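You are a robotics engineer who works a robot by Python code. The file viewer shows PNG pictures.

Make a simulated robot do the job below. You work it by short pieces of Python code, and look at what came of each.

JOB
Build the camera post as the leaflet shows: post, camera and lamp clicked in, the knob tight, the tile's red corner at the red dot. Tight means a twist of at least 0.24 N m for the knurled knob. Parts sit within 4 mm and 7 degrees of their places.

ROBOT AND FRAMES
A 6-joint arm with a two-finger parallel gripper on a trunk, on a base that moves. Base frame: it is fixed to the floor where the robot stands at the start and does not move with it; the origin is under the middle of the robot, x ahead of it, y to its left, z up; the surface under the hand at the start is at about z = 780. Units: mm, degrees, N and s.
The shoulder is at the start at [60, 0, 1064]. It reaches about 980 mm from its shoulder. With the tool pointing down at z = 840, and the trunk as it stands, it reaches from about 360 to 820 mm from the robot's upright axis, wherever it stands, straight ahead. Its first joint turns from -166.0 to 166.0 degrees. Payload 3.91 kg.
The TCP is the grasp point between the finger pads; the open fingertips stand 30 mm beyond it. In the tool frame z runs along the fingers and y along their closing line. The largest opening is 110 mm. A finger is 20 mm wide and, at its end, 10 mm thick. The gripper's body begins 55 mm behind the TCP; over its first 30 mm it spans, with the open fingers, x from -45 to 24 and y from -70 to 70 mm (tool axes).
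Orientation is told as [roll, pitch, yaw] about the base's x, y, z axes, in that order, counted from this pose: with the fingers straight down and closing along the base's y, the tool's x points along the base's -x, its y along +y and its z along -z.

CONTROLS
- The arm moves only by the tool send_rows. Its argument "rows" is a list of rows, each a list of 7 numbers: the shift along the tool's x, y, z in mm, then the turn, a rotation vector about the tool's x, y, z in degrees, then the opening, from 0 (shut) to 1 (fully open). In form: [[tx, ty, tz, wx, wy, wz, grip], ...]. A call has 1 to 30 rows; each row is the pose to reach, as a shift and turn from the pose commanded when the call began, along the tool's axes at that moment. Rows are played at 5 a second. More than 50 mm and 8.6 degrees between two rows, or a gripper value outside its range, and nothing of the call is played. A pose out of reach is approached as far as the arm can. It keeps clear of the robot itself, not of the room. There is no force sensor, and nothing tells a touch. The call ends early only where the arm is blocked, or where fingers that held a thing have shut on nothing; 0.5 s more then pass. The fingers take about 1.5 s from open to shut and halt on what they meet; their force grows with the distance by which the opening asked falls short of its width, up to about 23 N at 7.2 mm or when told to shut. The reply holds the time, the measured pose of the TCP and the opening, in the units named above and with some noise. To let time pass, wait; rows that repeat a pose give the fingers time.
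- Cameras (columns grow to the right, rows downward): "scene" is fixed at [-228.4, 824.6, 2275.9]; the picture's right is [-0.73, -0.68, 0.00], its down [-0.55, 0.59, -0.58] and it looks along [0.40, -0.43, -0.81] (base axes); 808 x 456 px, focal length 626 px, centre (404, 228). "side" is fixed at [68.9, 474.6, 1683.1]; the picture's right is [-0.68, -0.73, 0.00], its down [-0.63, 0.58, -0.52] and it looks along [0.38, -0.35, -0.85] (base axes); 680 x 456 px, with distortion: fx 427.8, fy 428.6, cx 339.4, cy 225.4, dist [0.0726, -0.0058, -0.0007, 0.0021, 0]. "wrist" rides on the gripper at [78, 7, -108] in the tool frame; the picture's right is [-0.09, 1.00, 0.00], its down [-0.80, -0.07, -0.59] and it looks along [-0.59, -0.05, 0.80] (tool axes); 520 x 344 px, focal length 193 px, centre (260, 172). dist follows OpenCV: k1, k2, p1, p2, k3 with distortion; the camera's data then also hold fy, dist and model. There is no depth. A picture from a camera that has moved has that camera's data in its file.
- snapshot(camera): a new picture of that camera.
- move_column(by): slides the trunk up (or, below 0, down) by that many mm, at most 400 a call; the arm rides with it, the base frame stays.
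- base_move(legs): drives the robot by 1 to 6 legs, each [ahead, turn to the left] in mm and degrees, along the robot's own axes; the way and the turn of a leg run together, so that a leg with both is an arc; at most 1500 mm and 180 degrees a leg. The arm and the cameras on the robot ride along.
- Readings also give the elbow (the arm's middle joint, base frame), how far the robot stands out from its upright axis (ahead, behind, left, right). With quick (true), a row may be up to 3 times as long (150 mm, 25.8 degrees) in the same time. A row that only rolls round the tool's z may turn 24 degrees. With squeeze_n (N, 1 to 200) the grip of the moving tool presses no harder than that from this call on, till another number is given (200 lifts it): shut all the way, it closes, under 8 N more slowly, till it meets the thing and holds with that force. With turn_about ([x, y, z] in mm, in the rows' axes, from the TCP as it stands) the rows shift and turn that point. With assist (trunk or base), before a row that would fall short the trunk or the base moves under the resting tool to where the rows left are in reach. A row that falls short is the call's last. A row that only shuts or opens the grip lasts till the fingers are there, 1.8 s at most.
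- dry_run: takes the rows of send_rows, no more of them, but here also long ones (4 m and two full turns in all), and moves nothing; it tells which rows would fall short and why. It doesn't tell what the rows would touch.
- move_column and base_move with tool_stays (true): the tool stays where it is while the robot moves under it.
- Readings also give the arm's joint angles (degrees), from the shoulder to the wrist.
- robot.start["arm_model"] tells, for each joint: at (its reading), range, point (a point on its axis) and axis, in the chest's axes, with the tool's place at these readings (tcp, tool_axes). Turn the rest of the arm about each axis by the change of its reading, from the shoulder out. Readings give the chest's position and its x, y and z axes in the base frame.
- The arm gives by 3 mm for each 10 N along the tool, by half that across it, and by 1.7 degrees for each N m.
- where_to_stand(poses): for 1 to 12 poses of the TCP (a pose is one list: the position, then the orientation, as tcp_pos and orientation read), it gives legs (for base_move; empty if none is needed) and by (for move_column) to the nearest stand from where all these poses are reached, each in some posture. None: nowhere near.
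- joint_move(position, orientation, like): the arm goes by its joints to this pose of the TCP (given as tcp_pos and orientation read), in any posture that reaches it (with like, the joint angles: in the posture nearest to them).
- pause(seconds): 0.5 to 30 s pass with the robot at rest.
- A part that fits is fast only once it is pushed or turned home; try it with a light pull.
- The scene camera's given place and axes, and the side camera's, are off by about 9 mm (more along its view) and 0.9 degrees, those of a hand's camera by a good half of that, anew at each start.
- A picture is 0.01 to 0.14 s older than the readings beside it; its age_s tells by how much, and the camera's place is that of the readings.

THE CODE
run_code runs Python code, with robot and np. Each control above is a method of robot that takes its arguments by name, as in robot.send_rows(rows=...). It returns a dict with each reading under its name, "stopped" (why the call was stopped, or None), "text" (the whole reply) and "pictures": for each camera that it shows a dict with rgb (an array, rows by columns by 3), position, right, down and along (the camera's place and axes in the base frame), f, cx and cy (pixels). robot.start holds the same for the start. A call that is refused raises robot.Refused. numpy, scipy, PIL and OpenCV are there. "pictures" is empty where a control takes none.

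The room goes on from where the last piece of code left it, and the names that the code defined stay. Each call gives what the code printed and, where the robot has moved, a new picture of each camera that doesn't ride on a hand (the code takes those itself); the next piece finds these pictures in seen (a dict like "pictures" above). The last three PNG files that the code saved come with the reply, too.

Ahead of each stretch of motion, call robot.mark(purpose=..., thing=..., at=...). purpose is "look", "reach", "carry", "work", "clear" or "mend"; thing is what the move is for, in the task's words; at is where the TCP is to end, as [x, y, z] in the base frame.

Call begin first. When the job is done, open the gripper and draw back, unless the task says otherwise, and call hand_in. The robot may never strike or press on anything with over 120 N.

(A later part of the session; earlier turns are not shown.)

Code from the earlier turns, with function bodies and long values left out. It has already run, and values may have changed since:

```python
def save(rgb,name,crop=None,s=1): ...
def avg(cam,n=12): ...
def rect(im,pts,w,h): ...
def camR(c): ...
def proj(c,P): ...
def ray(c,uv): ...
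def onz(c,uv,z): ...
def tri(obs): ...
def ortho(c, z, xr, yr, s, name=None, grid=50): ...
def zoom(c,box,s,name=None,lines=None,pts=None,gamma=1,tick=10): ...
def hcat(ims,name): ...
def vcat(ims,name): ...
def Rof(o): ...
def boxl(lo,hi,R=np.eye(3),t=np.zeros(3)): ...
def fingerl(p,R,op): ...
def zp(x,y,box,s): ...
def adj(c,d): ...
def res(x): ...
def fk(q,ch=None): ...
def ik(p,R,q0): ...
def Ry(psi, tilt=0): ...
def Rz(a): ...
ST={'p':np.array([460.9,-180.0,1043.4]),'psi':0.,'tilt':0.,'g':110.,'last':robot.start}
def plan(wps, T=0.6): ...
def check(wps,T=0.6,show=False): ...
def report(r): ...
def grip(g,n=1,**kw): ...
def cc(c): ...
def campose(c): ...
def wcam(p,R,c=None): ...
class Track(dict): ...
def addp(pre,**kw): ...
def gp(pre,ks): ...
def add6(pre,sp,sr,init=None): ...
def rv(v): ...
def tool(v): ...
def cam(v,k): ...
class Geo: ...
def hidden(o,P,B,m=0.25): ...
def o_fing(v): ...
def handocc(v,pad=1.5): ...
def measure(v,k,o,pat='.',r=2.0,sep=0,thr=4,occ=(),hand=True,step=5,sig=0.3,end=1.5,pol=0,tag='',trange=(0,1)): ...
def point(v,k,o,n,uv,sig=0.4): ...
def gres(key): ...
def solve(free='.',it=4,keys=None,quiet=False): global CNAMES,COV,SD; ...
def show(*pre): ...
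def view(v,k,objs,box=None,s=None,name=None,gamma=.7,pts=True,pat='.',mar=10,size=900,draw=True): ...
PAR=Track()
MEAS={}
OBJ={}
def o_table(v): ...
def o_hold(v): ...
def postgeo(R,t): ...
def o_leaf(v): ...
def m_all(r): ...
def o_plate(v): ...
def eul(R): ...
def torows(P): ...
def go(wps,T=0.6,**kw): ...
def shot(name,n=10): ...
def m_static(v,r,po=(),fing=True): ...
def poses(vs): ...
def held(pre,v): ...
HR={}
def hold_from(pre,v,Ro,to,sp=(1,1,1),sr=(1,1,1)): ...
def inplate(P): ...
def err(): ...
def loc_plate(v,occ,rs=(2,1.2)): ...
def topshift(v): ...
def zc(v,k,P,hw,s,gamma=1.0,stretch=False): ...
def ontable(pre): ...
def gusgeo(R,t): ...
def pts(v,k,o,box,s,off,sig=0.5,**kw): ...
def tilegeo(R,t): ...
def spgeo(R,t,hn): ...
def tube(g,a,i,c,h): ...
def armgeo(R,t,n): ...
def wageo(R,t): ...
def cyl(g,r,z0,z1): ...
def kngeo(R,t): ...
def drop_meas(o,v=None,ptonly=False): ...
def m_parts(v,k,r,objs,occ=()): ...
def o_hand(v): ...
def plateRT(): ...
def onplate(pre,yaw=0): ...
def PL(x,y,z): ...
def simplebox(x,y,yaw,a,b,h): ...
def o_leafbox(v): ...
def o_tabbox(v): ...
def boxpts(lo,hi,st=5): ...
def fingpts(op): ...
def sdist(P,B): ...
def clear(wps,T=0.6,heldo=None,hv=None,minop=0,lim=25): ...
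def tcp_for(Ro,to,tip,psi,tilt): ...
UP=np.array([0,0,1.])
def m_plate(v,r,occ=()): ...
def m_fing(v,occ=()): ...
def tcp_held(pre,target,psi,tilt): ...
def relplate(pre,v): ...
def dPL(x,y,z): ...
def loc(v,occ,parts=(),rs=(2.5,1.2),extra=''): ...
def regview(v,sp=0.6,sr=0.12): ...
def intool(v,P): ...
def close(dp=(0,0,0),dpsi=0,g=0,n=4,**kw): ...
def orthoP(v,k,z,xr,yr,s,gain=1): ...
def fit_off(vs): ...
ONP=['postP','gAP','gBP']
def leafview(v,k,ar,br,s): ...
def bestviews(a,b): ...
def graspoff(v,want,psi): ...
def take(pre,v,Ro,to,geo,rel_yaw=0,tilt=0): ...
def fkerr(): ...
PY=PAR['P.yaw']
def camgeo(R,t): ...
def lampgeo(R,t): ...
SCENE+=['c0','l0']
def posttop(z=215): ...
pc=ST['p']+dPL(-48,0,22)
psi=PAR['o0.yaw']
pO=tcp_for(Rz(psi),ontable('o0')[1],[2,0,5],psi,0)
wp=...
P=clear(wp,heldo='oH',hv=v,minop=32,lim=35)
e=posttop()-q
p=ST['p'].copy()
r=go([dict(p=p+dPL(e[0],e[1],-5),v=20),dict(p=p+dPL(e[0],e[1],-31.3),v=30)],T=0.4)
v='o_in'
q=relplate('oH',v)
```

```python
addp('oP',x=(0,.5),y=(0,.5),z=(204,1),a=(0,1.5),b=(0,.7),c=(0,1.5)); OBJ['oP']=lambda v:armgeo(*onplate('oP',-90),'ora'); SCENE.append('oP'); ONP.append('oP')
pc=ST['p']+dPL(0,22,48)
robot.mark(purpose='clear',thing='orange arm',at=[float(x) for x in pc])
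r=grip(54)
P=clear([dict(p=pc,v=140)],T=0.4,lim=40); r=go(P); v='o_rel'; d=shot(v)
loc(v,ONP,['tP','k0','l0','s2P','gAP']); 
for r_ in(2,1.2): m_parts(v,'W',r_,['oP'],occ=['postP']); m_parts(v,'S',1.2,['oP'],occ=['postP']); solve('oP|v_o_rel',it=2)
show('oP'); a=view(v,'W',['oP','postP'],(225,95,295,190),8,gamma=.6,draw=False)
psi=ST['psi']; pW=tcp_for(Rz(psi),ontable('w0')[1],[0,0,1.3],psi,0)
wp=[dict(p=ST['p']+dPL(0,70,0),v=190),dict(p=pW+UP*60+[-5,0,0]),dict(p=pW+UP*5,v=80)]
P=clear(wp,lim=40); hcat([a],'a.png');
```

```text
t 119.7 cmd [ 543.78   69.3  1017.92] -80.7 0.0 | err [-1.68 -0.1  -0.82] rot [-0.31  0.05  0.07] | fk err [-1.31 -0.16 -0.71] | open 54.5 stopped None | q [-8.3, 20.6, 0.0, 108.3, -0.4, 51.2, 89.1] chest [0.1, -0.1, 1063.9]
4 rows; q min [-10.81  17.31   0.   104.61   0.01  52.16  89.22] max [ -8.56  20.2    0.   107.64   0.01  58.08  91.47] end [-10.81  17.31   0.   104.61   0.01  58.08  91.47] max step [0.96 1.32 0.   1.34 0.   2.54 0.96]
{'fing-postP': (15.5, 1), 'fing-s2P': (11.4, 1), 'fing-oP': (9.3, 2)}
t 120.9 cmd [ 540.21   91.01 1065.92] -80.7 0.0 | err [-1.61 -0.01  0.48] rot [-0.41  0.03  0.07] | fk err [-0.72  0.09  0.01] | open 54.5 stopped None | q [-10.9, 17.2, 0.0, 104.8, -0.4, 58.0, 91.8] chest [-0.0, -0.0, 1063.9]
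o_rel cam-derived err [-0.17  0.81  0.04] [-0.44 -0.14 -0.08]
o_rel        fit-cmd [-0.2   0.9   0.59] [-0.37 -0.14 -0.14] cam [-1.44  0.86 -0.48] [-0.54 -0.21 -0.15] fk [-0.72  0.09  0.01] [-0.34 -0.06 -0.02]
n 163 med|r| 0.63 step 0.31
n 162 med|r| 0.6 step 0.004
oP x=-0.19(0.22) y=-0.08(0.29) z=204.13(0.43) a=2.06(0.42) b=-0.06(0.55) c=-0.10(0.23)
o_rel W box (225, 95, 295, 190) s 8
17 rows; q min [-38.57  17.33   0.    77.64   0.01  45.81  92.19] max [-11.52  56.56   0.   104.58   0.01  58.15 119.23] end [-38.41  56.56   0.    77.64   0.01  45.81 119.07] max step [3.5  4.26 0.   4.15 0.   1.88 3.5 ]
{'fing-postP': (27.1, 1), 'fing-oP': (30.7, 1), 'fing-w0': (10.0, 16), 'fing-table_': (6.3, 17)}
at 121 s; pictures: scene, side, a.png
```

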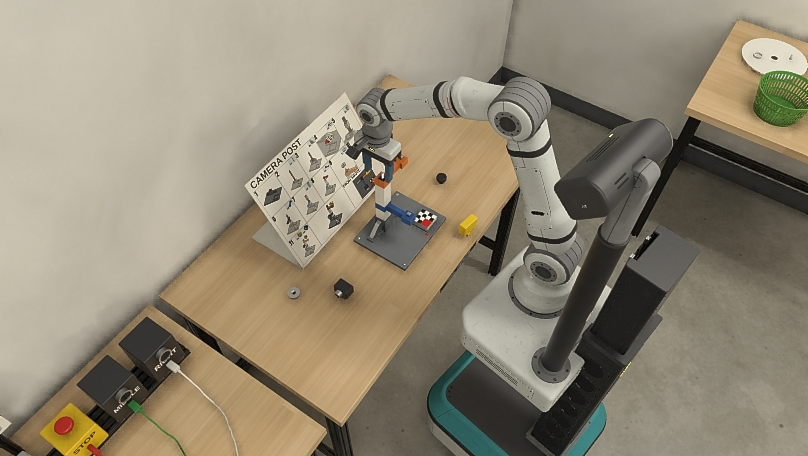

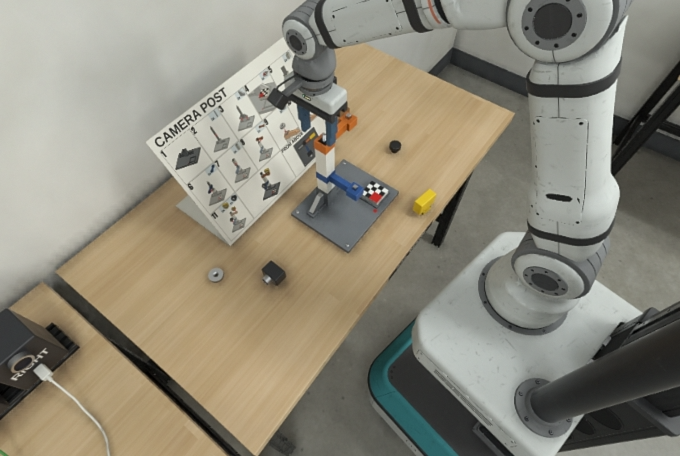

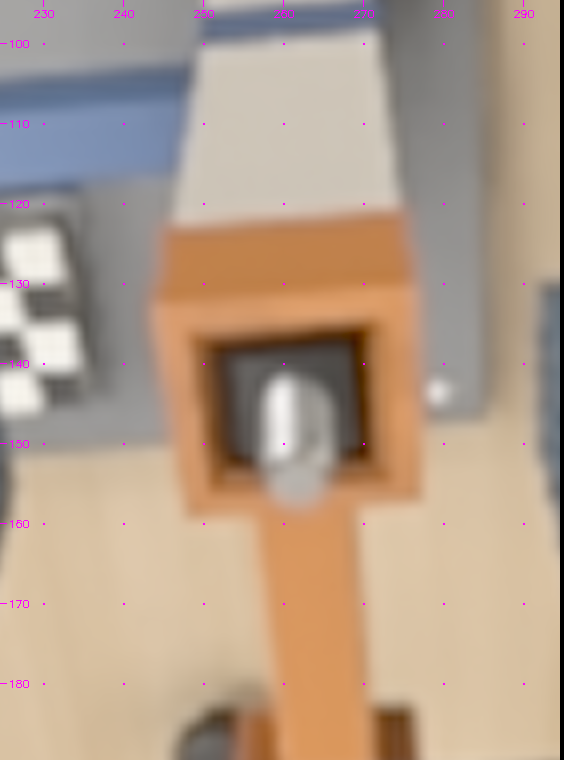

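```python
robot.mark(purpose='reach',thing='washer',at=[float(x) for x in pW])
r=go(P); v='w_at'; d=shot(v)
def m_wash(v,o,r): measure(v,'W',o,'t|b',r=r,sep=2.0,thr=6,sig=.3); measure(v,'W',o,'i',r=r,thr=10,sig=.4,tag='i')
for r_ in(3,2,1.2):
    m_static(v,r_,['w0']); m_wash(v,'w0',r_); m_parts(v,'W',r_,['c0']); m_fing(v); solve('v_w_at|wa|w0' if r_<3 else 'v_w_at',it=2)
poses([v]); show('wa','w0','T'); pW=tcp_for(Rz(psi),ontable('w0')[1],[0,0,1.3],psi,0); e,dy=graspoff(v,pW,psi)
hcat([view(v,'W',['w0'],(215,105,300,170),9,draw=False),view(v,'W',['w0'],(215,105,300,170),9)],'a.png'); view(v,'W',['w0','c0','leaf'],(0,0,520,200),3,'b.png');
```

```text
t 124.8 cmd [566.13 400.77 816.92] -80.7 0.0 | err [-2.23  0.53 -0.32] rot [-0.41  0.03  0.07] | fk err [-3.26 -0.29 -0.91] | open 54.5 stopped None | q [-38.6, 56.4, 0.0, 78.2, -0.3, 45.7, 119.4] chest [-0.0, -0.0, 1063.9]
w_at cam-derived err [-2.71  0.09 -0.26] [-0.4  -0.02 -0.01]
n 58 med|r| 0.94 step 0.393
n 252 med|r| 0.17 step 0.164
n 251 med|r| 0.17 step 0.005
w_at         fit-cmd [-1.19 -0.03 -0.45] [-0.39 -0.06 -0.01] cam [-3.44 -0.5   1.16] [-0.43 -0.14 -0.1 ] fk [-3.26 -0.29 -0.91] [-0.36  0.1   0.08]
wa r=17.15(0.07) i=5.88(0.12) h=7.11(0.21)
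w0 x=566.14(0.11) y=400.84(0.16) yaw=0.00(0.00)
T z=780.62(0.26) yaw=9.51(0.09) x=397.05(0.65) y=-527.97(0.58) d=609.98(30.00) w=1090.00(60.00)
grasp offset [ 1.2   0.1  -4.55] dyaw 0.01
w_at W box (215, 105, 300, 170) s 9
w_at W box (215, 105, 300, 170) s 9
w_at W box (0, 0, 520, 200) s 3
at 125 s; pictures: scene, side, a.png, b.png
```

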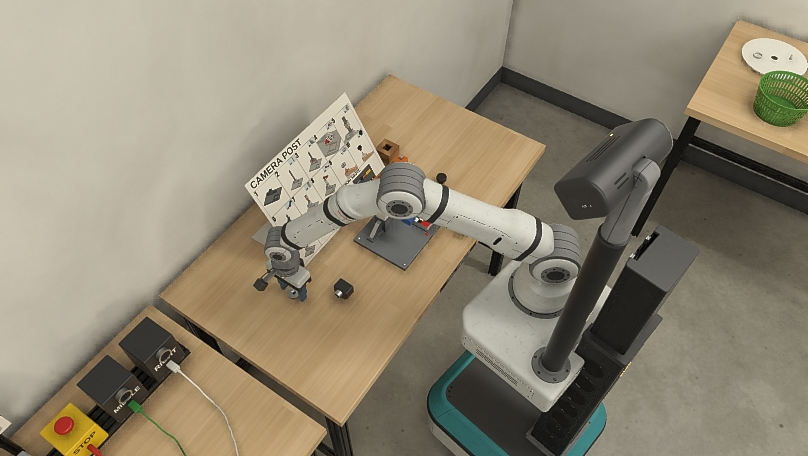

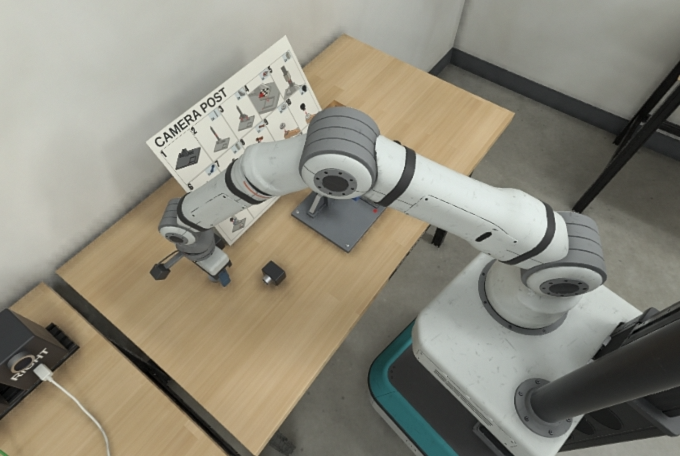

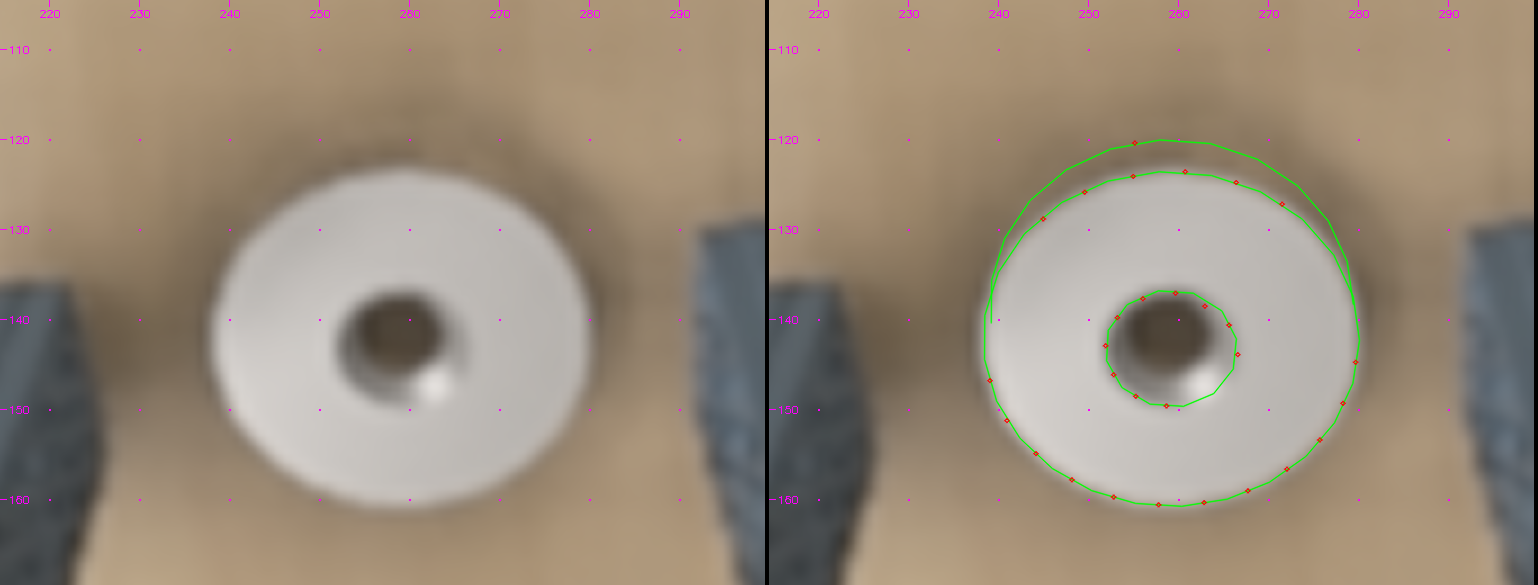

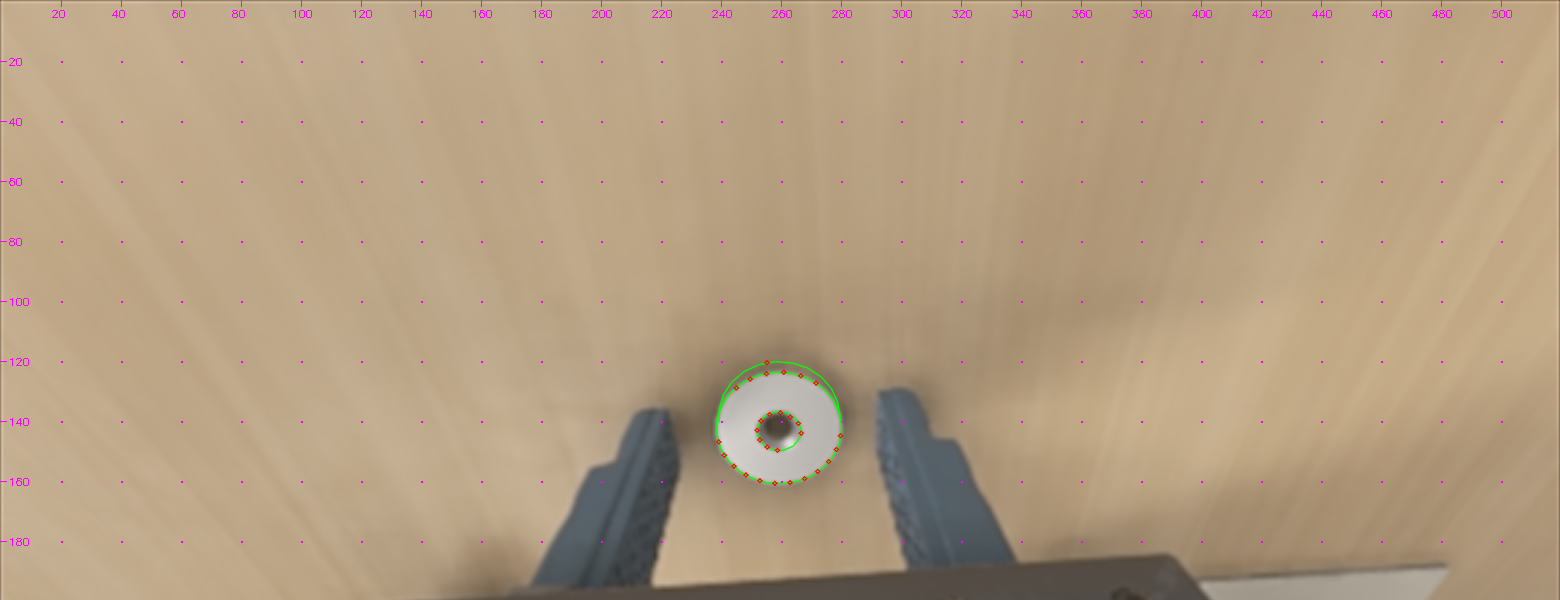

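```python
k=np.r_[ST['p']+e,ST['psi'],0,42]; k2=k.copy(); k2[5]=0
r=go(np.array([k,k,k2,k2,k2,k2])); v='w_grip'; d=shot(v)
m_static(v,2,['w0']); solve('v_w_grip',quiet=True); poses([v])
p,R=tool(v); hold_from('wH',v,Rz(psi),ontable('w0')[1],(1,1,.7),(.5,1.5,0)); HR['wH']=Ry(0).T; addp('wH',y=(0.15,.3)); OBJ['wH']=lambda v:wageo(*held('wH',v))
for r_ in(2,1.2): m_wash(v,'wH',r_); solve('wH',it=2)
show('wH'); SCENE.remove('w0')
view(v,'W',['wH'],(215,105,300,170),9,'a.png')
wp=[dict(p=ST['p']+[-5,-3,45],v=120),dict(p=tcp_held('wH',PL(0,55,266),psi,0),v=180),dict(p=tcp_held('wH',PL(0,0,268),psi,0),v=110),dict(p=tcp_held('wH',PL(0,0,249),psi,0),v=45)]
P=clear(wp,heldo='wH',hv=v,minop=33,lim=35)
```

```text
t 126.5 cmd [567.33 400.87 812.37] -80.7 0.0 | err [-1.83 -0.87 -0.47] rot [-0.41  0.03  0.07] | fk err [-1.87 -0.19 -1.83] | open 32.2 stopped None | q [-38.5, 57.2, 0.0, 77.5, -0.4, 45.6, 119.3] chest [-0.0, -0.1, 1063.9]
w_grip cam-derived err [-1.32  0.29 -1.43] [-0.48  0.01  0.01]
w_grip       fit-cmd [-1.32  0.29 -1.43] [-0.48  0.01  0.01] cam [-2.46 -0.11 -1.25] [-0.55 -0.03 -0.13] fk [-1.87 -0.19 -1.83] [-0.42  0.05  0.15]
n 24 med|r| 0.47 step 0.009
n 24 med|r| 0.46 step 0.0
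wH x=0.05(0.38) y=0.16(0.12) z=30.26(0.58) a=-0.16(0.46) b=0.45(0.71) c=0.00(0.00)
w_grip W box (215, 105, 300, 170) s 9
20 rows; q min [-38.37  16.82   0.    77.49   0.01  45.83  89.35] max [ -8.69  56.68   0.   104.84   0.01  59.87 119.04] end [ -8.69  17.86   0.   104.84   0.01  57.3   89.35] max step [2.71 3.91 0.   3.77 0.   2.04 2.71]
{'fing-table_': (3.1, 1), 'held-table_': (2.7, 1), 'held-postP': (6.2, 20), 'fing-postP': (15.2, 20), 'held-oP': (23.0, 20), 'fing-oP': (23.4, 20)}
at 127 s; pictures: scene, side, a.png
```

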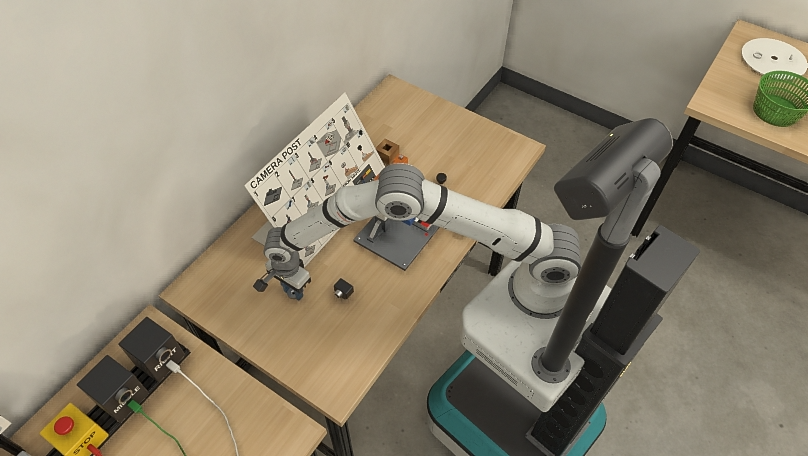

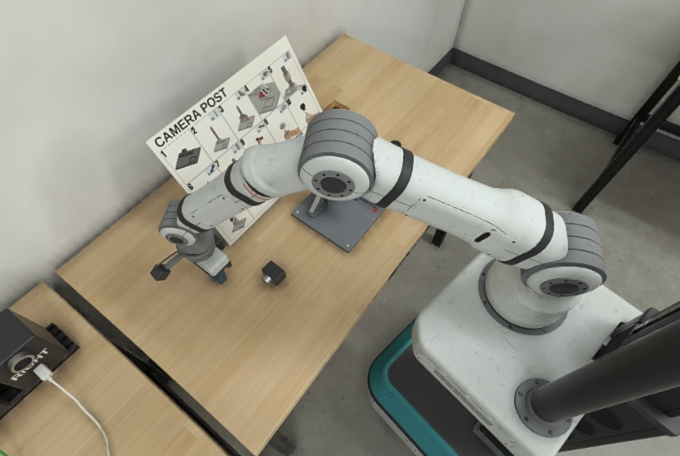

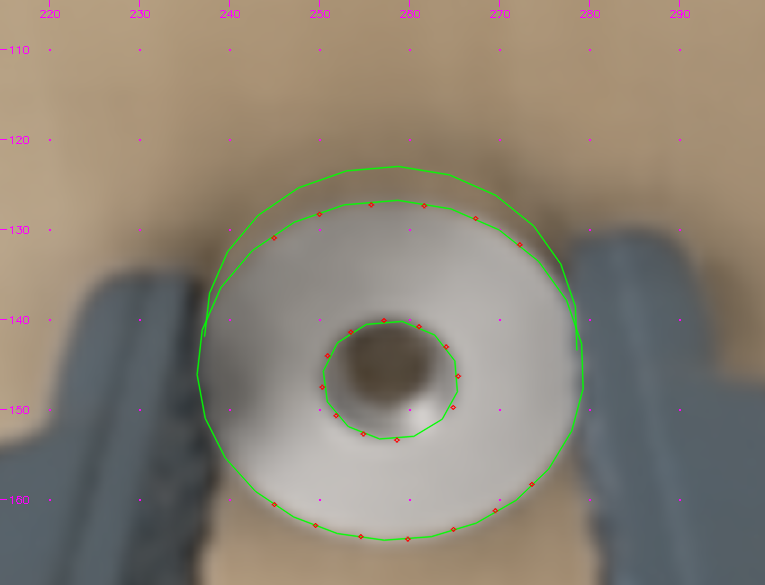

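```python
robot.mark(purpose='carry',thing='washer',at=[float(x) for x in tcp_held('wH',PL(0,0,226),psi,0)])
r=go(P); v='w_over'; d=shot(v)
loc(v,ONP+['wH'],['tP','k0','l0','s2P','gAP','oP'],rs=(3,2,1.2)); m_wash(v,'wH',1.5)
for vv in('o_rel','o_in'): measure(vv,'W','postP','s@',r=1.5,sig=.3,tag='stud',thr=8)
solve(it=2); show('W','wH','postP','post','oP'); poses([v]); q=relplate('wH',v); e=posttop(232)-q; print(e)
hcat([view(v,'W',['wH','postP'],(215,90,300,190),8,gamma=.7,pts=False),view(v,'S',['wH','postP'],(300,110,350,165),14,gamma=.7)],'a.png');
```

```text
t 131.0 cmd [ 544.59   73.38 1059.88] -80.7 0.0 | err [-0.09  0.32  1.02] rot [-0.2  -0.03 -0.03] | fk err [-1.51 -0.17 -0.81] | open 32.4 stopped None | q [-8.7, 17.8, 0.0, 105.1, -0.2, 57.3, 89.4] chest [-0.0, -0.1, 1063.9]
w_over cam-derived err [-0.87  0.65 -0.72] [-0.17  0.    0.02]
w_over       fit-cmd [0.01 0.62 0.9 ] [-0.1   0.01 -0.11] cam [-1.33  0.87 -1.12] [-0.13 -0.16 -0.03] fk [-1.51 -0.17 -0.81] [-0.2   0.17  0.08]
n 8998 med|r| 0.37 step 0.152
W x=2.22(0.06) y=4.73(0.12) z=-2.81(0.21) a=0.01(0.02) b=-0.20(0.02) c=0.17(0.02)
wH x=0.69(0.33) y=0.17(0.10) z=29.63(0.54) a=-0.05(0.44) b=1.37(0.65) c=0.00(0.00)
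postP x=-0.18(0.15) y=-0.30(0.22) z=10.77(0.42) a=-0.08(0.08) b=0.09(0.06) c=0.92(0.46)
post a=9.58(0.02) l=208.90(0.45) c=6.53(0.29) b=7.16(0.11) s=17.41(0.48) r=3.53(0.05)
oP x=-0.21(0.20) y=-0.08(0.24) z=204.25(0.42) a=2.05(0.29) b=-0.32(0.49) c=-0.10(0.14)
w_over       fit-cmd [-0.14  0.93  1.03] [-0.11  0.02 -0.07] cam [-1.33  0.87 -1.12] [-0.13 -0.16 -0.03] fk [-1.51 -0.17 -0.81] [-0.2   0.17  0.08]
wH w_over in plate [  0.02   1.44 250.84] yaw,pitch,roll [-90.11   1.26  -0.09] up [ 0.09 -1.26]
[ 0.16 -1.42 -8.07]
w_over W box (215, 90, 300, 190) s 8
w_over S box (300, 110, 350, 165) s 14
at 131 s; pictures: scene, side, a.png
```

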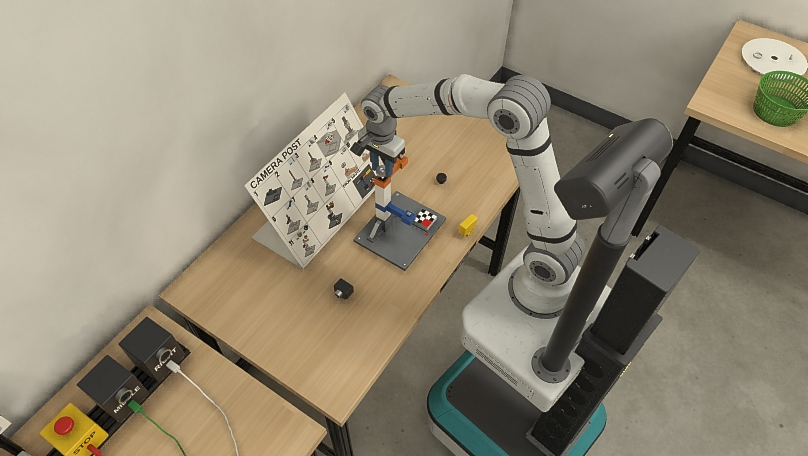

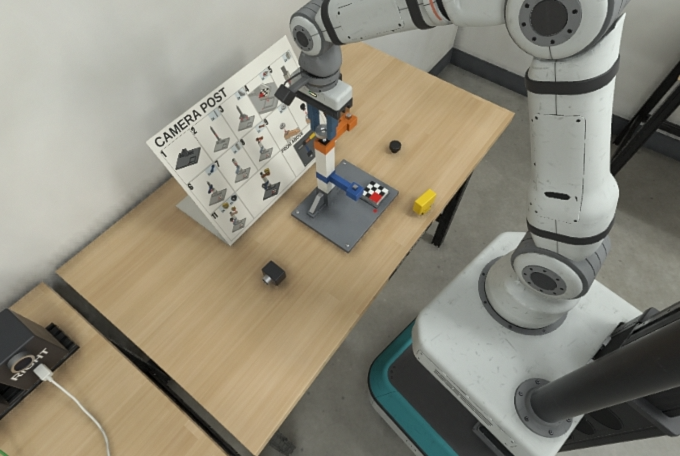

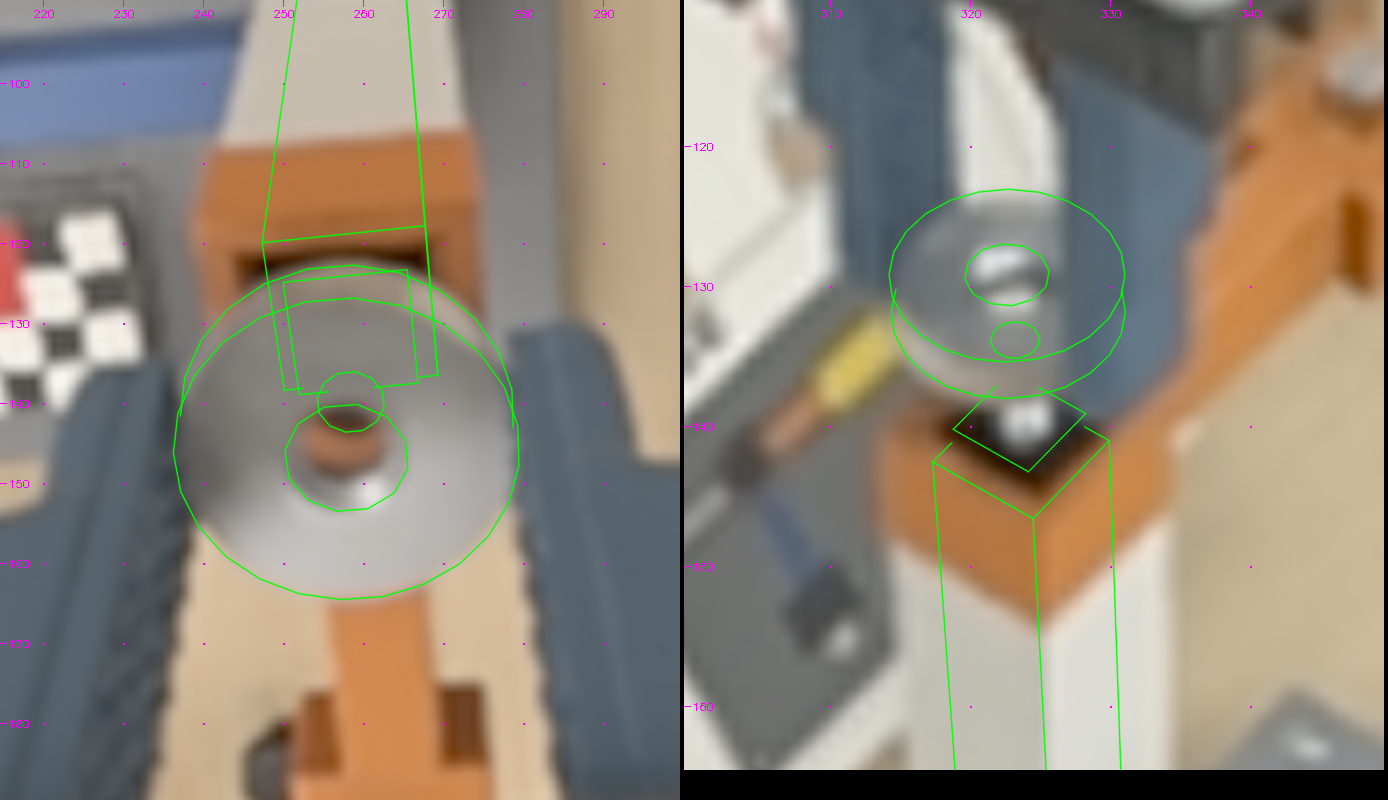

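```python
p=ST['p'].copy()
r=go([dict(p=p+dPL(0.15,-1.15,-4),v=18),dict(p=p+dPL(0.15,-1.15,-24.5),v=25)],T=0.4)
v='w_in'; d=shot(v); loc(v,ONP+['wH'],['tP','k0','l0','s2P','gAP'],rs=(3,2,1.2)); q=relplate('wH',v)
hcat([view(v,'W',['wH','postP'],(215,90,300,190),8,gamma=.7,pts=False),view(v,'S',['wH','postP'],(300,110,350,165),14,gamma=.7,draw=False)],'a.png');
```

```text
t 132.7 cmd [ 544.92   72.27 1035.38] -80.7 0.0 | err [-0.42  0.33  1.92] rot [-0.18 -0.13 -0.03] | fk err [-0.81  0.32  1.66] | open 32.4 stopped None | q [-8.6, 19.4, 0.0, 106.6, -0.2, 54.0, 89.3] chest [-0.4, -0.1, 1064.1]
w_in cam-derived err [0.32 0.85 2.  ] [-0.21 -0.16  0.02]
w_in         fit-cmd [0.16 1.02 3.32] [-0.11 -0.19 -0.08] cam [0.74 0.53 2.08] [-0.26 -0.29 -0.05] fk [-0.81  0.32  1.66] [-0.17 -0.02  0.09]
wH w_in in plate [  0.59   0.31 228.63] yaw,pitch,roll [-90.12   1.23   0.12] up [-0.12 -1.23]
w_in W box (215, 90, 300, 190) s 8
w_in S box (300, 110, 350, 165) s 14
at 133 s; pictures: scene, side, a.png
```

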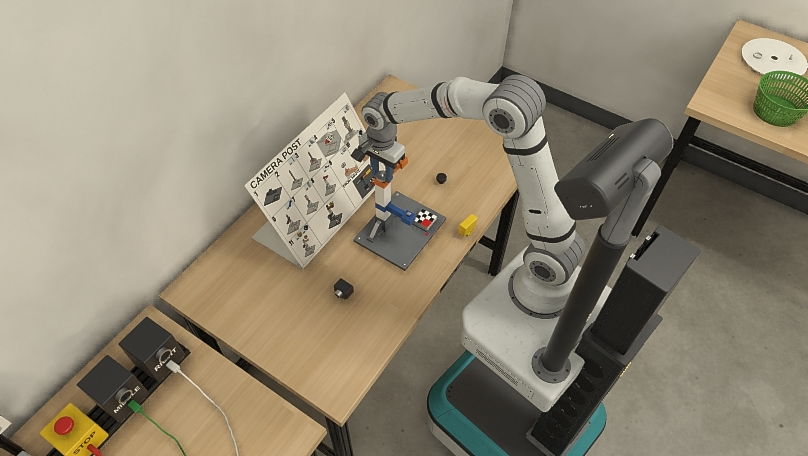

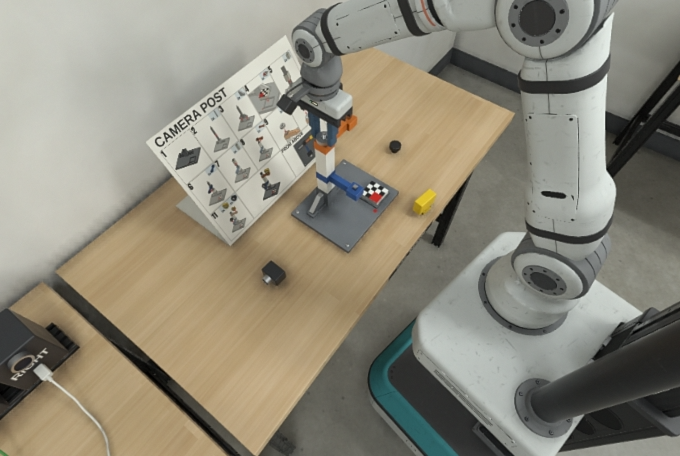

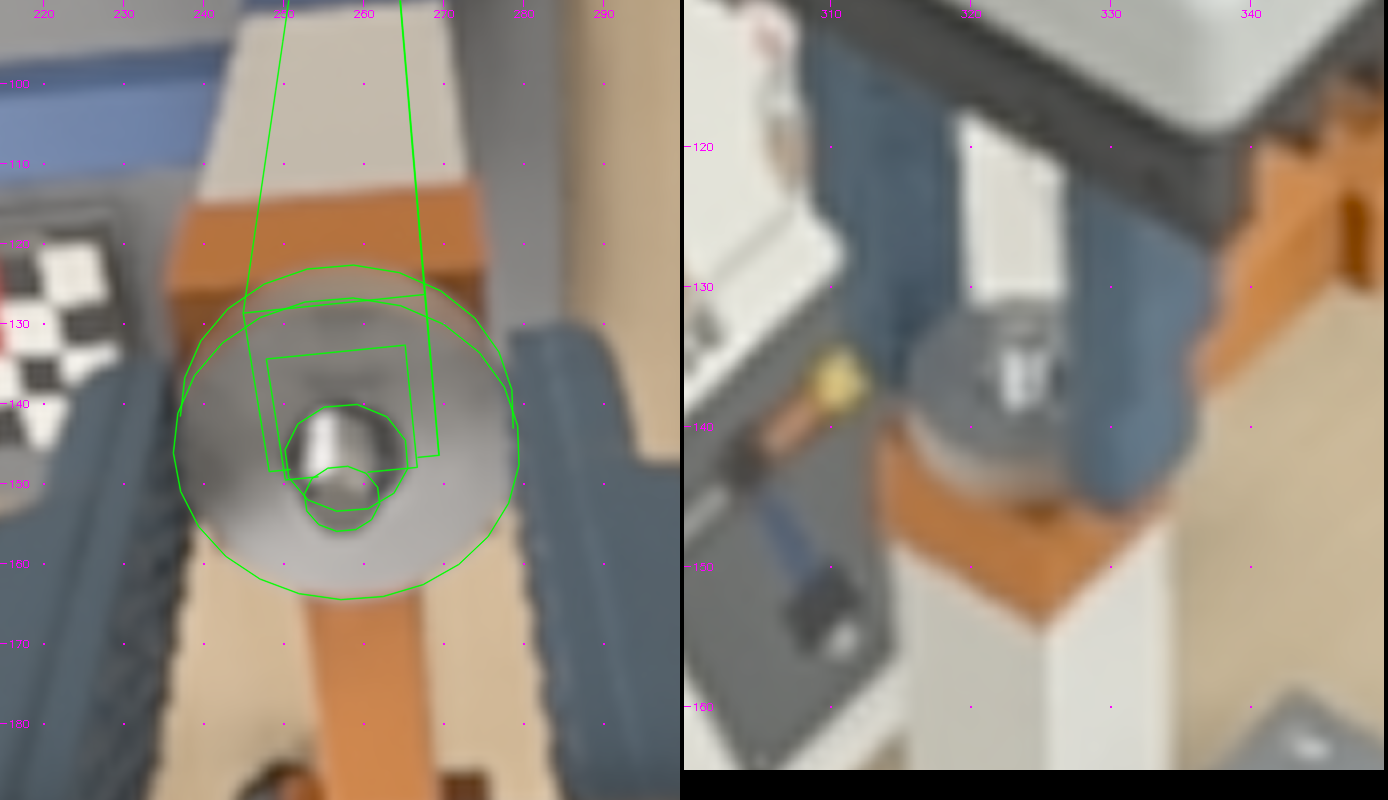

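```python
addp('wP',x=(0,.5),y=(0,.5),z=(226.5,1),a=(0,1),b=(0,1),c=(0,0)); OBJ['wP']=lambda v:wageo(*onplate('wP',0)); SCENE.append('wP'); ONP.append('wP')
pc=ST['p']+dPL(0,-5,38)
robot.mark(purpose='clear',thing='washer',at=[float(x) for x in pc])
r=grip(52)
P=clear([dict(p=pc,v=120)],T=0.4,lim=40); r=go(P); v='w_rel'; d=shot(v)
loc(v,ONP,['tP','k0','l0','s2P','gAP'])
for r_ in(2,1.2): m_wash(v,'wP',r_); MEAS.pop((v,'W','wP','i'),None); measure(v,'W','postP','s@',r=1.2,sig=.3,tag='stud',thr=8); solve('wP|v_w_rel',it=2)
show('wP','k0','kn'); a=view(v,'W',['wP','postP'],(225,95,295,175),8,gamma=.7,draw=False)
psi=45.; pK=tcp_for(Rz(psi),ontable('k0')[1],[0,0,8],psi,0)
wp=[dict(p=ST['p']+dPL(-25,-165,0),psi=-25,v=170),dict(p=pK+UP*50,psi=psi),dict(p=pK,v=80)]
P=clear(wp,lim=40); hcat([a],'a.png');
```

```text
t 133.5 cmd [ 544.92   72.27 1035.38] -80.7 0.0 | err [-0.52  0.33 -1.38] rot [-0.18 -0.13 -0.03] | fk err [-0.31  0.13 -1.37] | open 52.4 stopped None | q [-8.6, 19.6, 0.0, 106.8, -0.3, 53.6, 89.3] chest [0.1, -0.0, 1063.9]
4 rows; q min [ -8.48  17.05   0.   103.71   0.01  54.54  88.63] max [ -7.97  19.21   0.   106.25   0.01  59.24  89.14] end [ -7.97  17.05   0.   103.71   0.01  59.24  88.63] max step [0.22 0.97 0.   1.11 0.   2.01 0.22]
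{'fing-postP': (17.6, 1), 'fing-s2P': (24.7, 1), 'fing-oP': (9.6, 1), 'fing-wP': (9.4, 1)}
t 134.6 cmd [ 545.74   67.34 1073.38] -80.7 0.0 | err [ 0.26  0.56 -0.18] rot [-0.18 -0.13  0.17] | fk err [-0.06  1.08 -1.34] | open 52.4 stopped None | q [-8.1, 17.1, 0.0, 103.9, -0.2, 58.9, 88.8] chest [-0.1, -0.1, 1063.9]
w_rel cam-derived err [ 0.49  1.97 -0.74] [-0.22 -0.2   0.02]
w_rel        fit-cmd [0.54 1.87 0.09] [-0.16 -0.22 -0.06] cam [-0.18  2.32 -0.19] [-0.28 -0.27 -0.03] fk [-0.06  1.08 -1.34] [-0.16 -0.12  0.07]
n 178 med|r| 0.61 step 0.159
n 177 med|r| 0.59 step 0.027
wP x=0.32(0.18) y=-0.10(0.28) z=227.31(0.58) a=-0.04(0.83) b=-0.03(0.95) c=0.00(0.00)
k0 x=540.02(0.16) y=-175.10(0.17) yaw=0.00(0.00)
kn r=15.63(0.04) h=23.82(0.17) t=10.91(0.19) r2=8.88(0.13)
w_rel W box (225, 95, 295, 175) s 8
22 rows; q min [ -7.49  16.55   0.   103.22   0.    28.59 -64.96] max [ 19.96  43.07   0.   108.87   0.01  59.3   86.79] end [ 19.96  43.07   0.   108.34   0.    28.59 -64.96] max step [ 2.8   2.56  0.    1.29  0.    3.12 10.73]
{'fing-postP': (28.6, 2), 'fing-oP': (32.9, 6), 'fing-wP': (29.0, 2), 'fing-k0': (10.4, 22), 'fing-table_': (8.0, 22)}
at 135 s; pictures: scene, side, a.png
```

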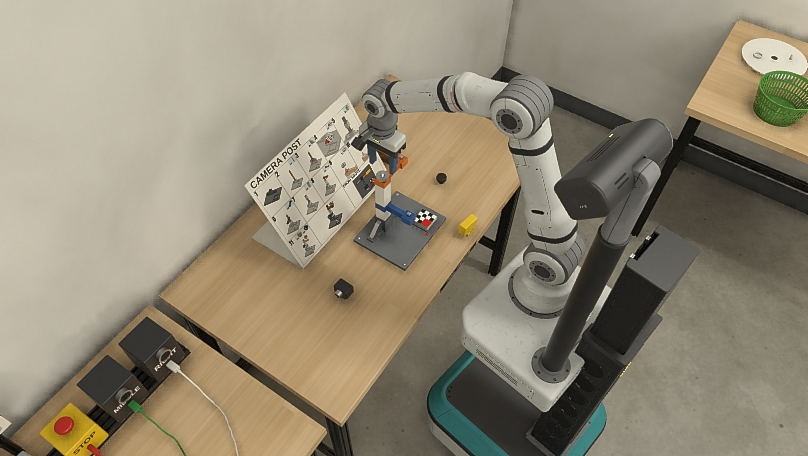

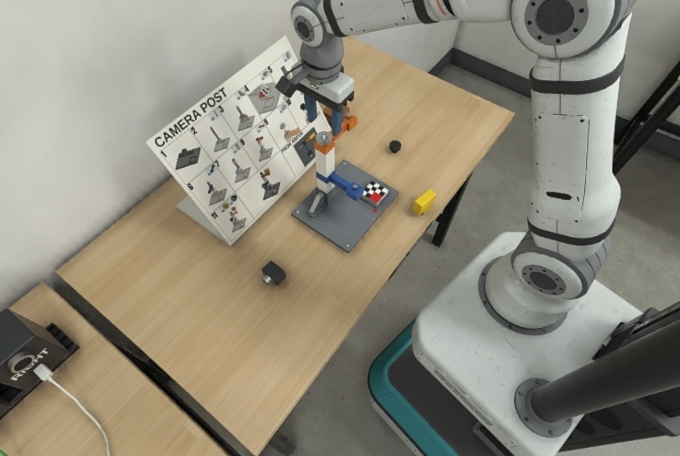

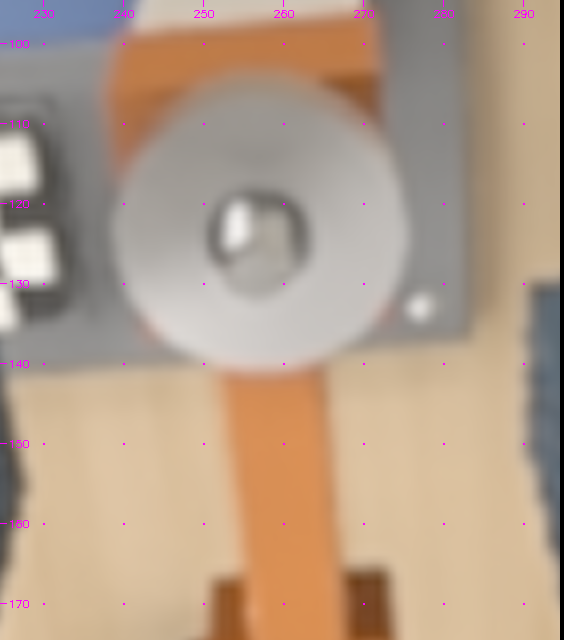

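```python
robot.mark(purpose='reach',thing='knob',at=[float(x) for x in pK])
r=go(P); v='k_at'; d=shot(v)
loc(v,ONP,['k0','tP'],rs=(3,2,1.2)); e,dy=graspoff(v,pK,psi); print(intool(v,ontable('k0')[1]))
hcat([view(v,'W',['k0'],(215,105,300,175),9,draw=False,gamma=.5),view(v,'W',['k0'],(215,105,300,175),9,gamma=.5)],'a.png');
```

```text
t 139.5 cmd [ 540.02 -175.1   818.44] 45.0 0.0 | err [-1.12 -0.7   0.56] rot [-0.    0.28  0.2 ] | fk err [-1.72 -0.3  -0.3 ] | open 52.4 stopped None | q [20.1, 43.1, 0.0, 108.4, -0.1, 28.8, -65.2] chest [-0.0, -0.1, 1063.9]
k_at cam-derived err [-0.83  0.09  0.17] [0.09 0.28 0.07]
k_at         fit-cmd [-0.92 -0.3   0.61] [0.09 0.31 0.05] cam [-0.84 -0.49  0.48] [ 0.12  0.25 -0.04] fk [-1.72 -0.3  -0.3 ] [0.06 0.3  0.18]
grasp offset [ 0.92  0.3  -0.61] dyaw -0.05
[-0.96 -0.64 38.61]
k_at W box (215, 105, 300, 175) s 9
k_at W box (215, 105, 300, 175) s 9
at 139 s; pictures: scene, side, a.png
```

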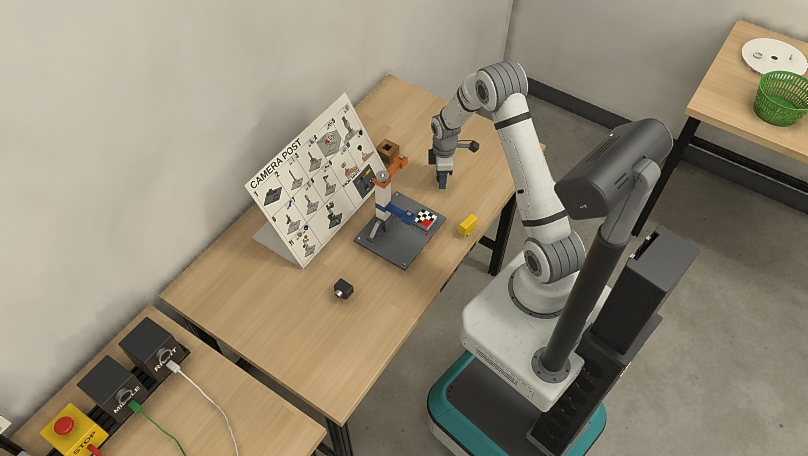

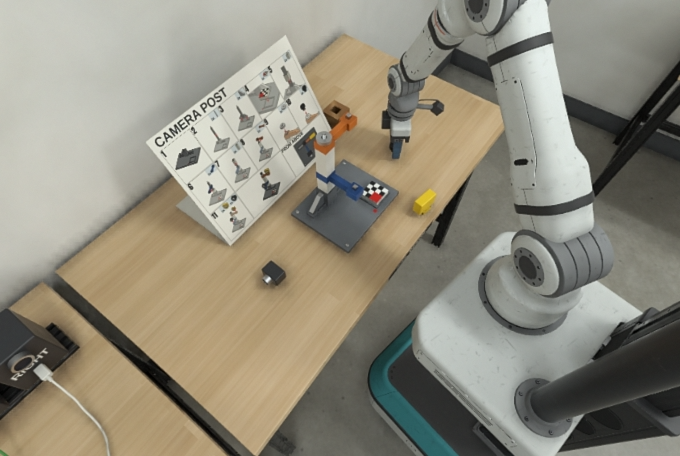

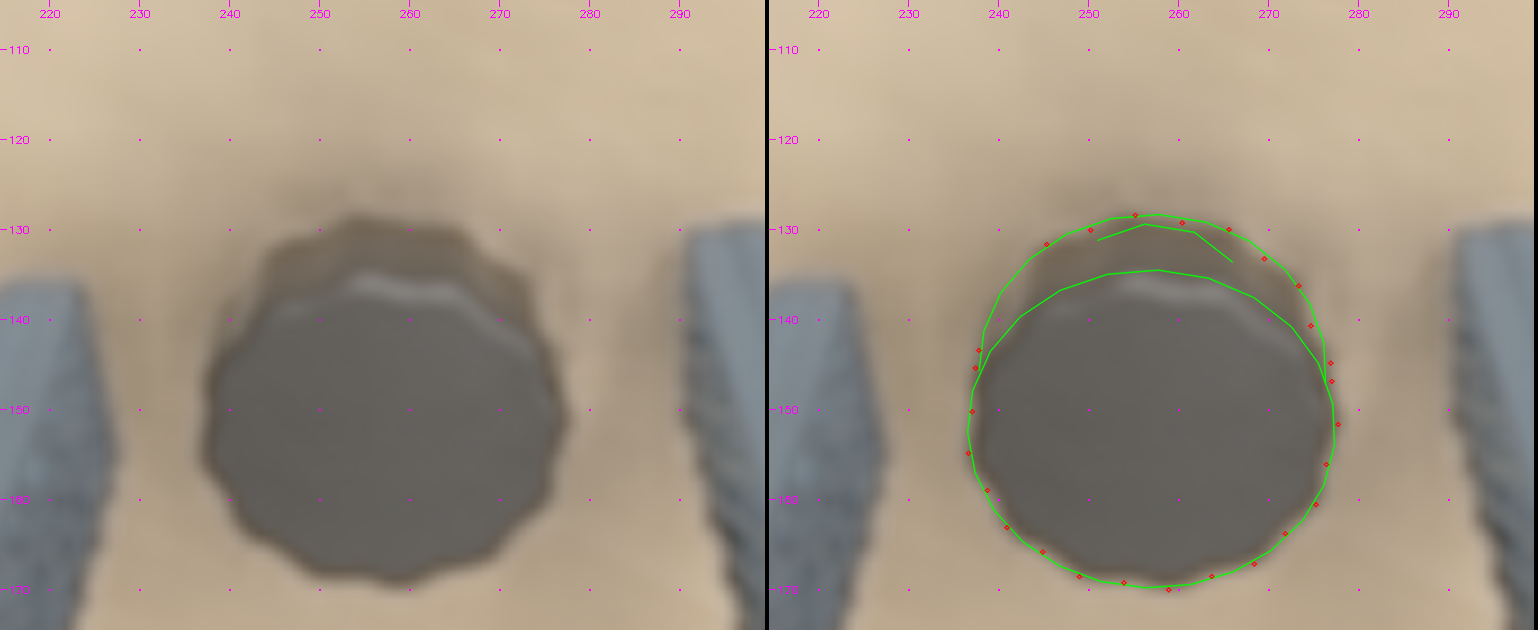

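```python
dp=Ry(psi)@[-0.95,-0.7,0.3]
k=np.r_[ST['p']+dp,ST['psi'],0,40]; k2=k.copy(); k2[5]=0
r=go(np.array([k,k,k2,k2,k2,k2])); v='k_grip'; d=shot(v)
loc(v,ONP+['k0'],['tP'])
hold_from('kH',v,Rz(psi),ontable('k0')[1],(1,1,.5),(.3,.5,0)); HR['kH']=Ry(0).T; addp('kH',y=(0.15,.3)); OBJ['kH']=lambda v:kngeo(*held('kH',v))
def m_knob(v,o,r=1.5): measure(v,'W',o,'t|m',r=r,thr=12,sig=.5)
for r_ in(2,1.2): m_knob(v,'kH',r_); solve('kH',it=2)
show('kH'); SCENE.remove('k0')
view(v,'W',['kH'],(215,105,300,175),9,'a.png',gamma=.5)
PY=PAR['P.yaw']; KP=172.
wp=[dict(p=ST['p']+[0,0,40],v=120,psi=55),dict(p=tcp_held('kH',PL(-15,-150,262),130,0),psi=125,v=180),dict(p=tcp_held('kH',PL(0,0,270),KP,0),psi=KP,v=140),dict(p=tcp_held('kH',PL(0,0,249),KP,0),v=45)]
P=clear(wp,heldo='kH',hv=v,minop=31,lim=35)
```

```text
t 141.2 cmd [ 541.18 -174.92  818.14] 45.0 0.0 | err [-0.18 -0.48  0.86] rot [-0.21  0.21  0.1 ] | fk err [-0.99 -0.55 -0.16] | open 30.3 stopped None | q [20.0, 43.2, 0.0, 108.2, -0.3, 28.7, -64.8] chest [0.1, -0.1, 1063.9]
k_grip cam-derived err [-0.11  0.39  0.49] [0.03 0.19 0.07]
k_grip       fit-cmd [ 0.04 -0.14  0.58] [0.08 0.18 0.02] cam [-0.16  0.82  1.94] [0.16 0.23 0.07] fk [-0.99 -0.55 -0.16] [-0.1   0.15  0.06]
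n 14 med|r| 0.69 step 0.045
n 14 med|r| 0.67 step 0.002
kH x=0.55(0.32) y=0.04(0.21) z=38.30(0.43) a=0.05(0.29) b=0.13(0.48) c=0.00(0.00)
k_grip W box (215, 105, 300, 175) s 9
22 rows; q min [  -8.73   15.96    0.    102.24    0.     29.09 -163.28] max [ 19.89  42.71   0.   108.86   0.01  61.05 -65.91] end [  -8.73   17.31    0.    104.29    0.01   58.4  -163.28] max step [2.94 2.83 0.   1.54 0.   3.34 6.6 ]
{'fing-table_': (9.1, 1), 'held-table_': (0.8, 1), 'fing-postP': (18.5, 22), 'held-wP': (14.2, 22), 'held-postP': (5.4, 22), 'fing-wP': (22.5, 22), 'held-oP': (22.9, 22), 'fing-oP': (30.9, 22)}
at 141 s; pictures: scene, side, a.png
```

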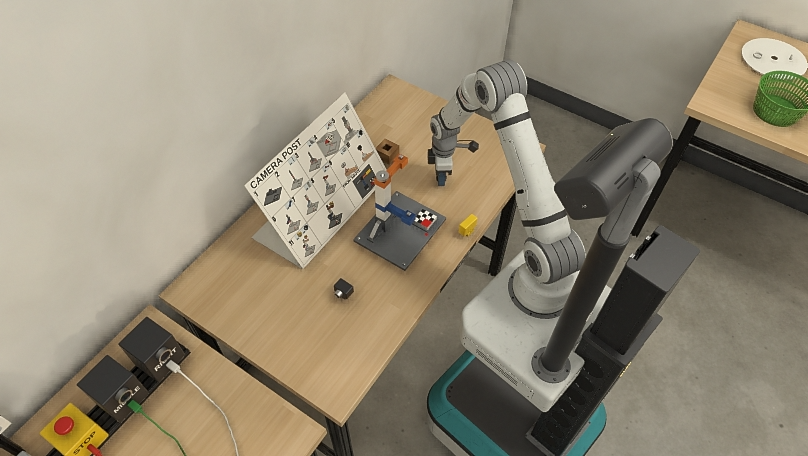

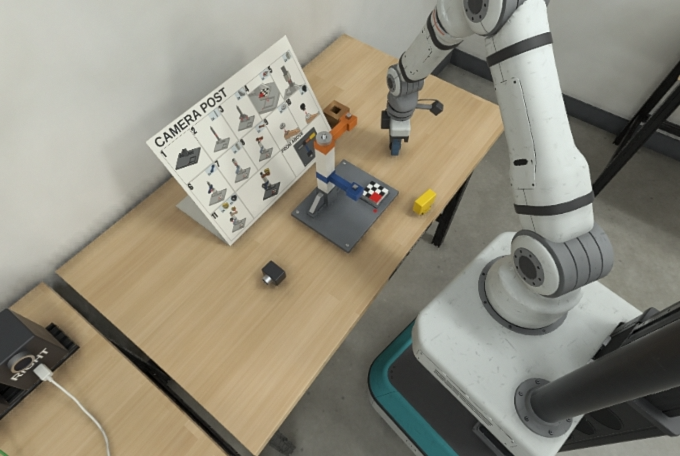

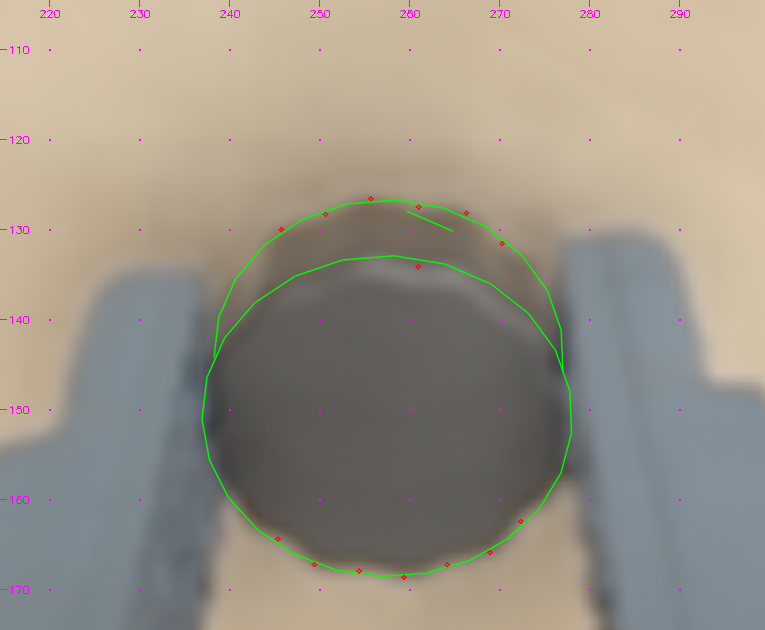

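```python
robot.mark(purpose='carry',thing='knob',at=[float(x) for x in tcp_held('kH',PL(0,0,240),KP,0)])
r=go(P); v='k_over'; d=shot(v); print(r['text'])
TOP=['tP','l0','c0','s2P','gAP','gBP','oP']
def loc_top(v,heldo=()):
    loc(v,ONP+list(heldo),['tP','l0','c0'],rs=(3,2))
    for r_ in(1.5,1.2):
        m_parts(v,'W',r_,['oP'],occ=['wP']+list(heldo)); m_parts(v,'W',r_,['s2P'],occ=['oP','wP']+list(heldo)); solve('v_'+v+r'\.',it=2,quiet=True)
    poses([v])
loc_top(v,['kH']); m_knob(v,'kH'); solve('kH|v_k_over',it=2); show('kH'); q=relplate('kH',v); e=posttop(232)-q; print(e)
hcat([view(v,'W',['kH','wP','oP'],(180,80,300,190),7,gamma=.6,pts=False),view(v,'S',['kH','wP','postP'],(300,105,350,160),14,gamma=.7)],'a.png');
```

```text
t 145.8 cmd [ 544.17   73.65 1067.74] 172.0 0.0 | err [-0.27 -2.05 -0.84] rot [-0.01 -0.1   0.1 ] | fk err [-1.11 -0.66 -1.23] | open 30.3 stopped None | q [-8.6, 17.2, 0.0, 104.7, 0.0, 58.1, -163.6] chest [0.2, -0.0, 1063.9]
k_over cam-derived err [-0.56  0.05 -1.2 ] [-0.03  0.03  0.1 ]
clock: 145.8
tcp_pos: [543.9, 71.6, 1066.9]
orientation: [0.0, 0.1, 172.1]
opening: 30.3
joint angles: [-8.6, 17.2, 0.0, 104.7, 0.0, 58.1, -163.6]
elbow: [214.1, 24.3, 1435.5]
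joints allow a turn about the tool's z of: [330.0, -10.0]
trunk travel left (down, up): [-489.0, 121.0]
robot x, y, heading: [1.8, -2.5, 0.2]
stands out: [646.0, 260.0, 263.0, 263.0]
chest position: [0.2, -0.0, 1063.9]
chest axes: [[1.0, 0.0, -0.0003], [0.0, 1.0, -0.0001], [0.0003, 0.0001, 1.0]]
k_over       fit-cmd [ 0.02  0.21 -0.61] [-0.05 -0.01  0.08] cam [-1.71  0.07 -1.69] [-0.06  0.07  0.01] fk [-1.11 -0.66 -1.23] [-0.01  0.    0.2 ]
k_over       fit-cmd [ 0.66 -0.33 -0.66] [0.03 0.13 0.09] cam [-1.71  0.07 -1.69] [-0.06  0.07  0.01] fk [-1.11 -0.66 -1.23] [-0.01  0.    0.2 ]
n 231 med|r| 0.55 step 0.004
kH x=0.52(0.29) y=0.07(0.17) z=38.31(0.40) a=0.04(0.29) b=0.09(0.47) c=0.00(0.00)
kH k_over in plate [  0.47  -0.42 248.33] yaw,pitch,roll [162.73  -0.04   0.02] up [0.04 0.01]
[-0.3   0.44 -5.56]
k_over W box (180, 80, 300, 190) s 7
k_over S box (300, 105, 350, 160) s 14
at 146 s; pictures: scene, side, a.png
```

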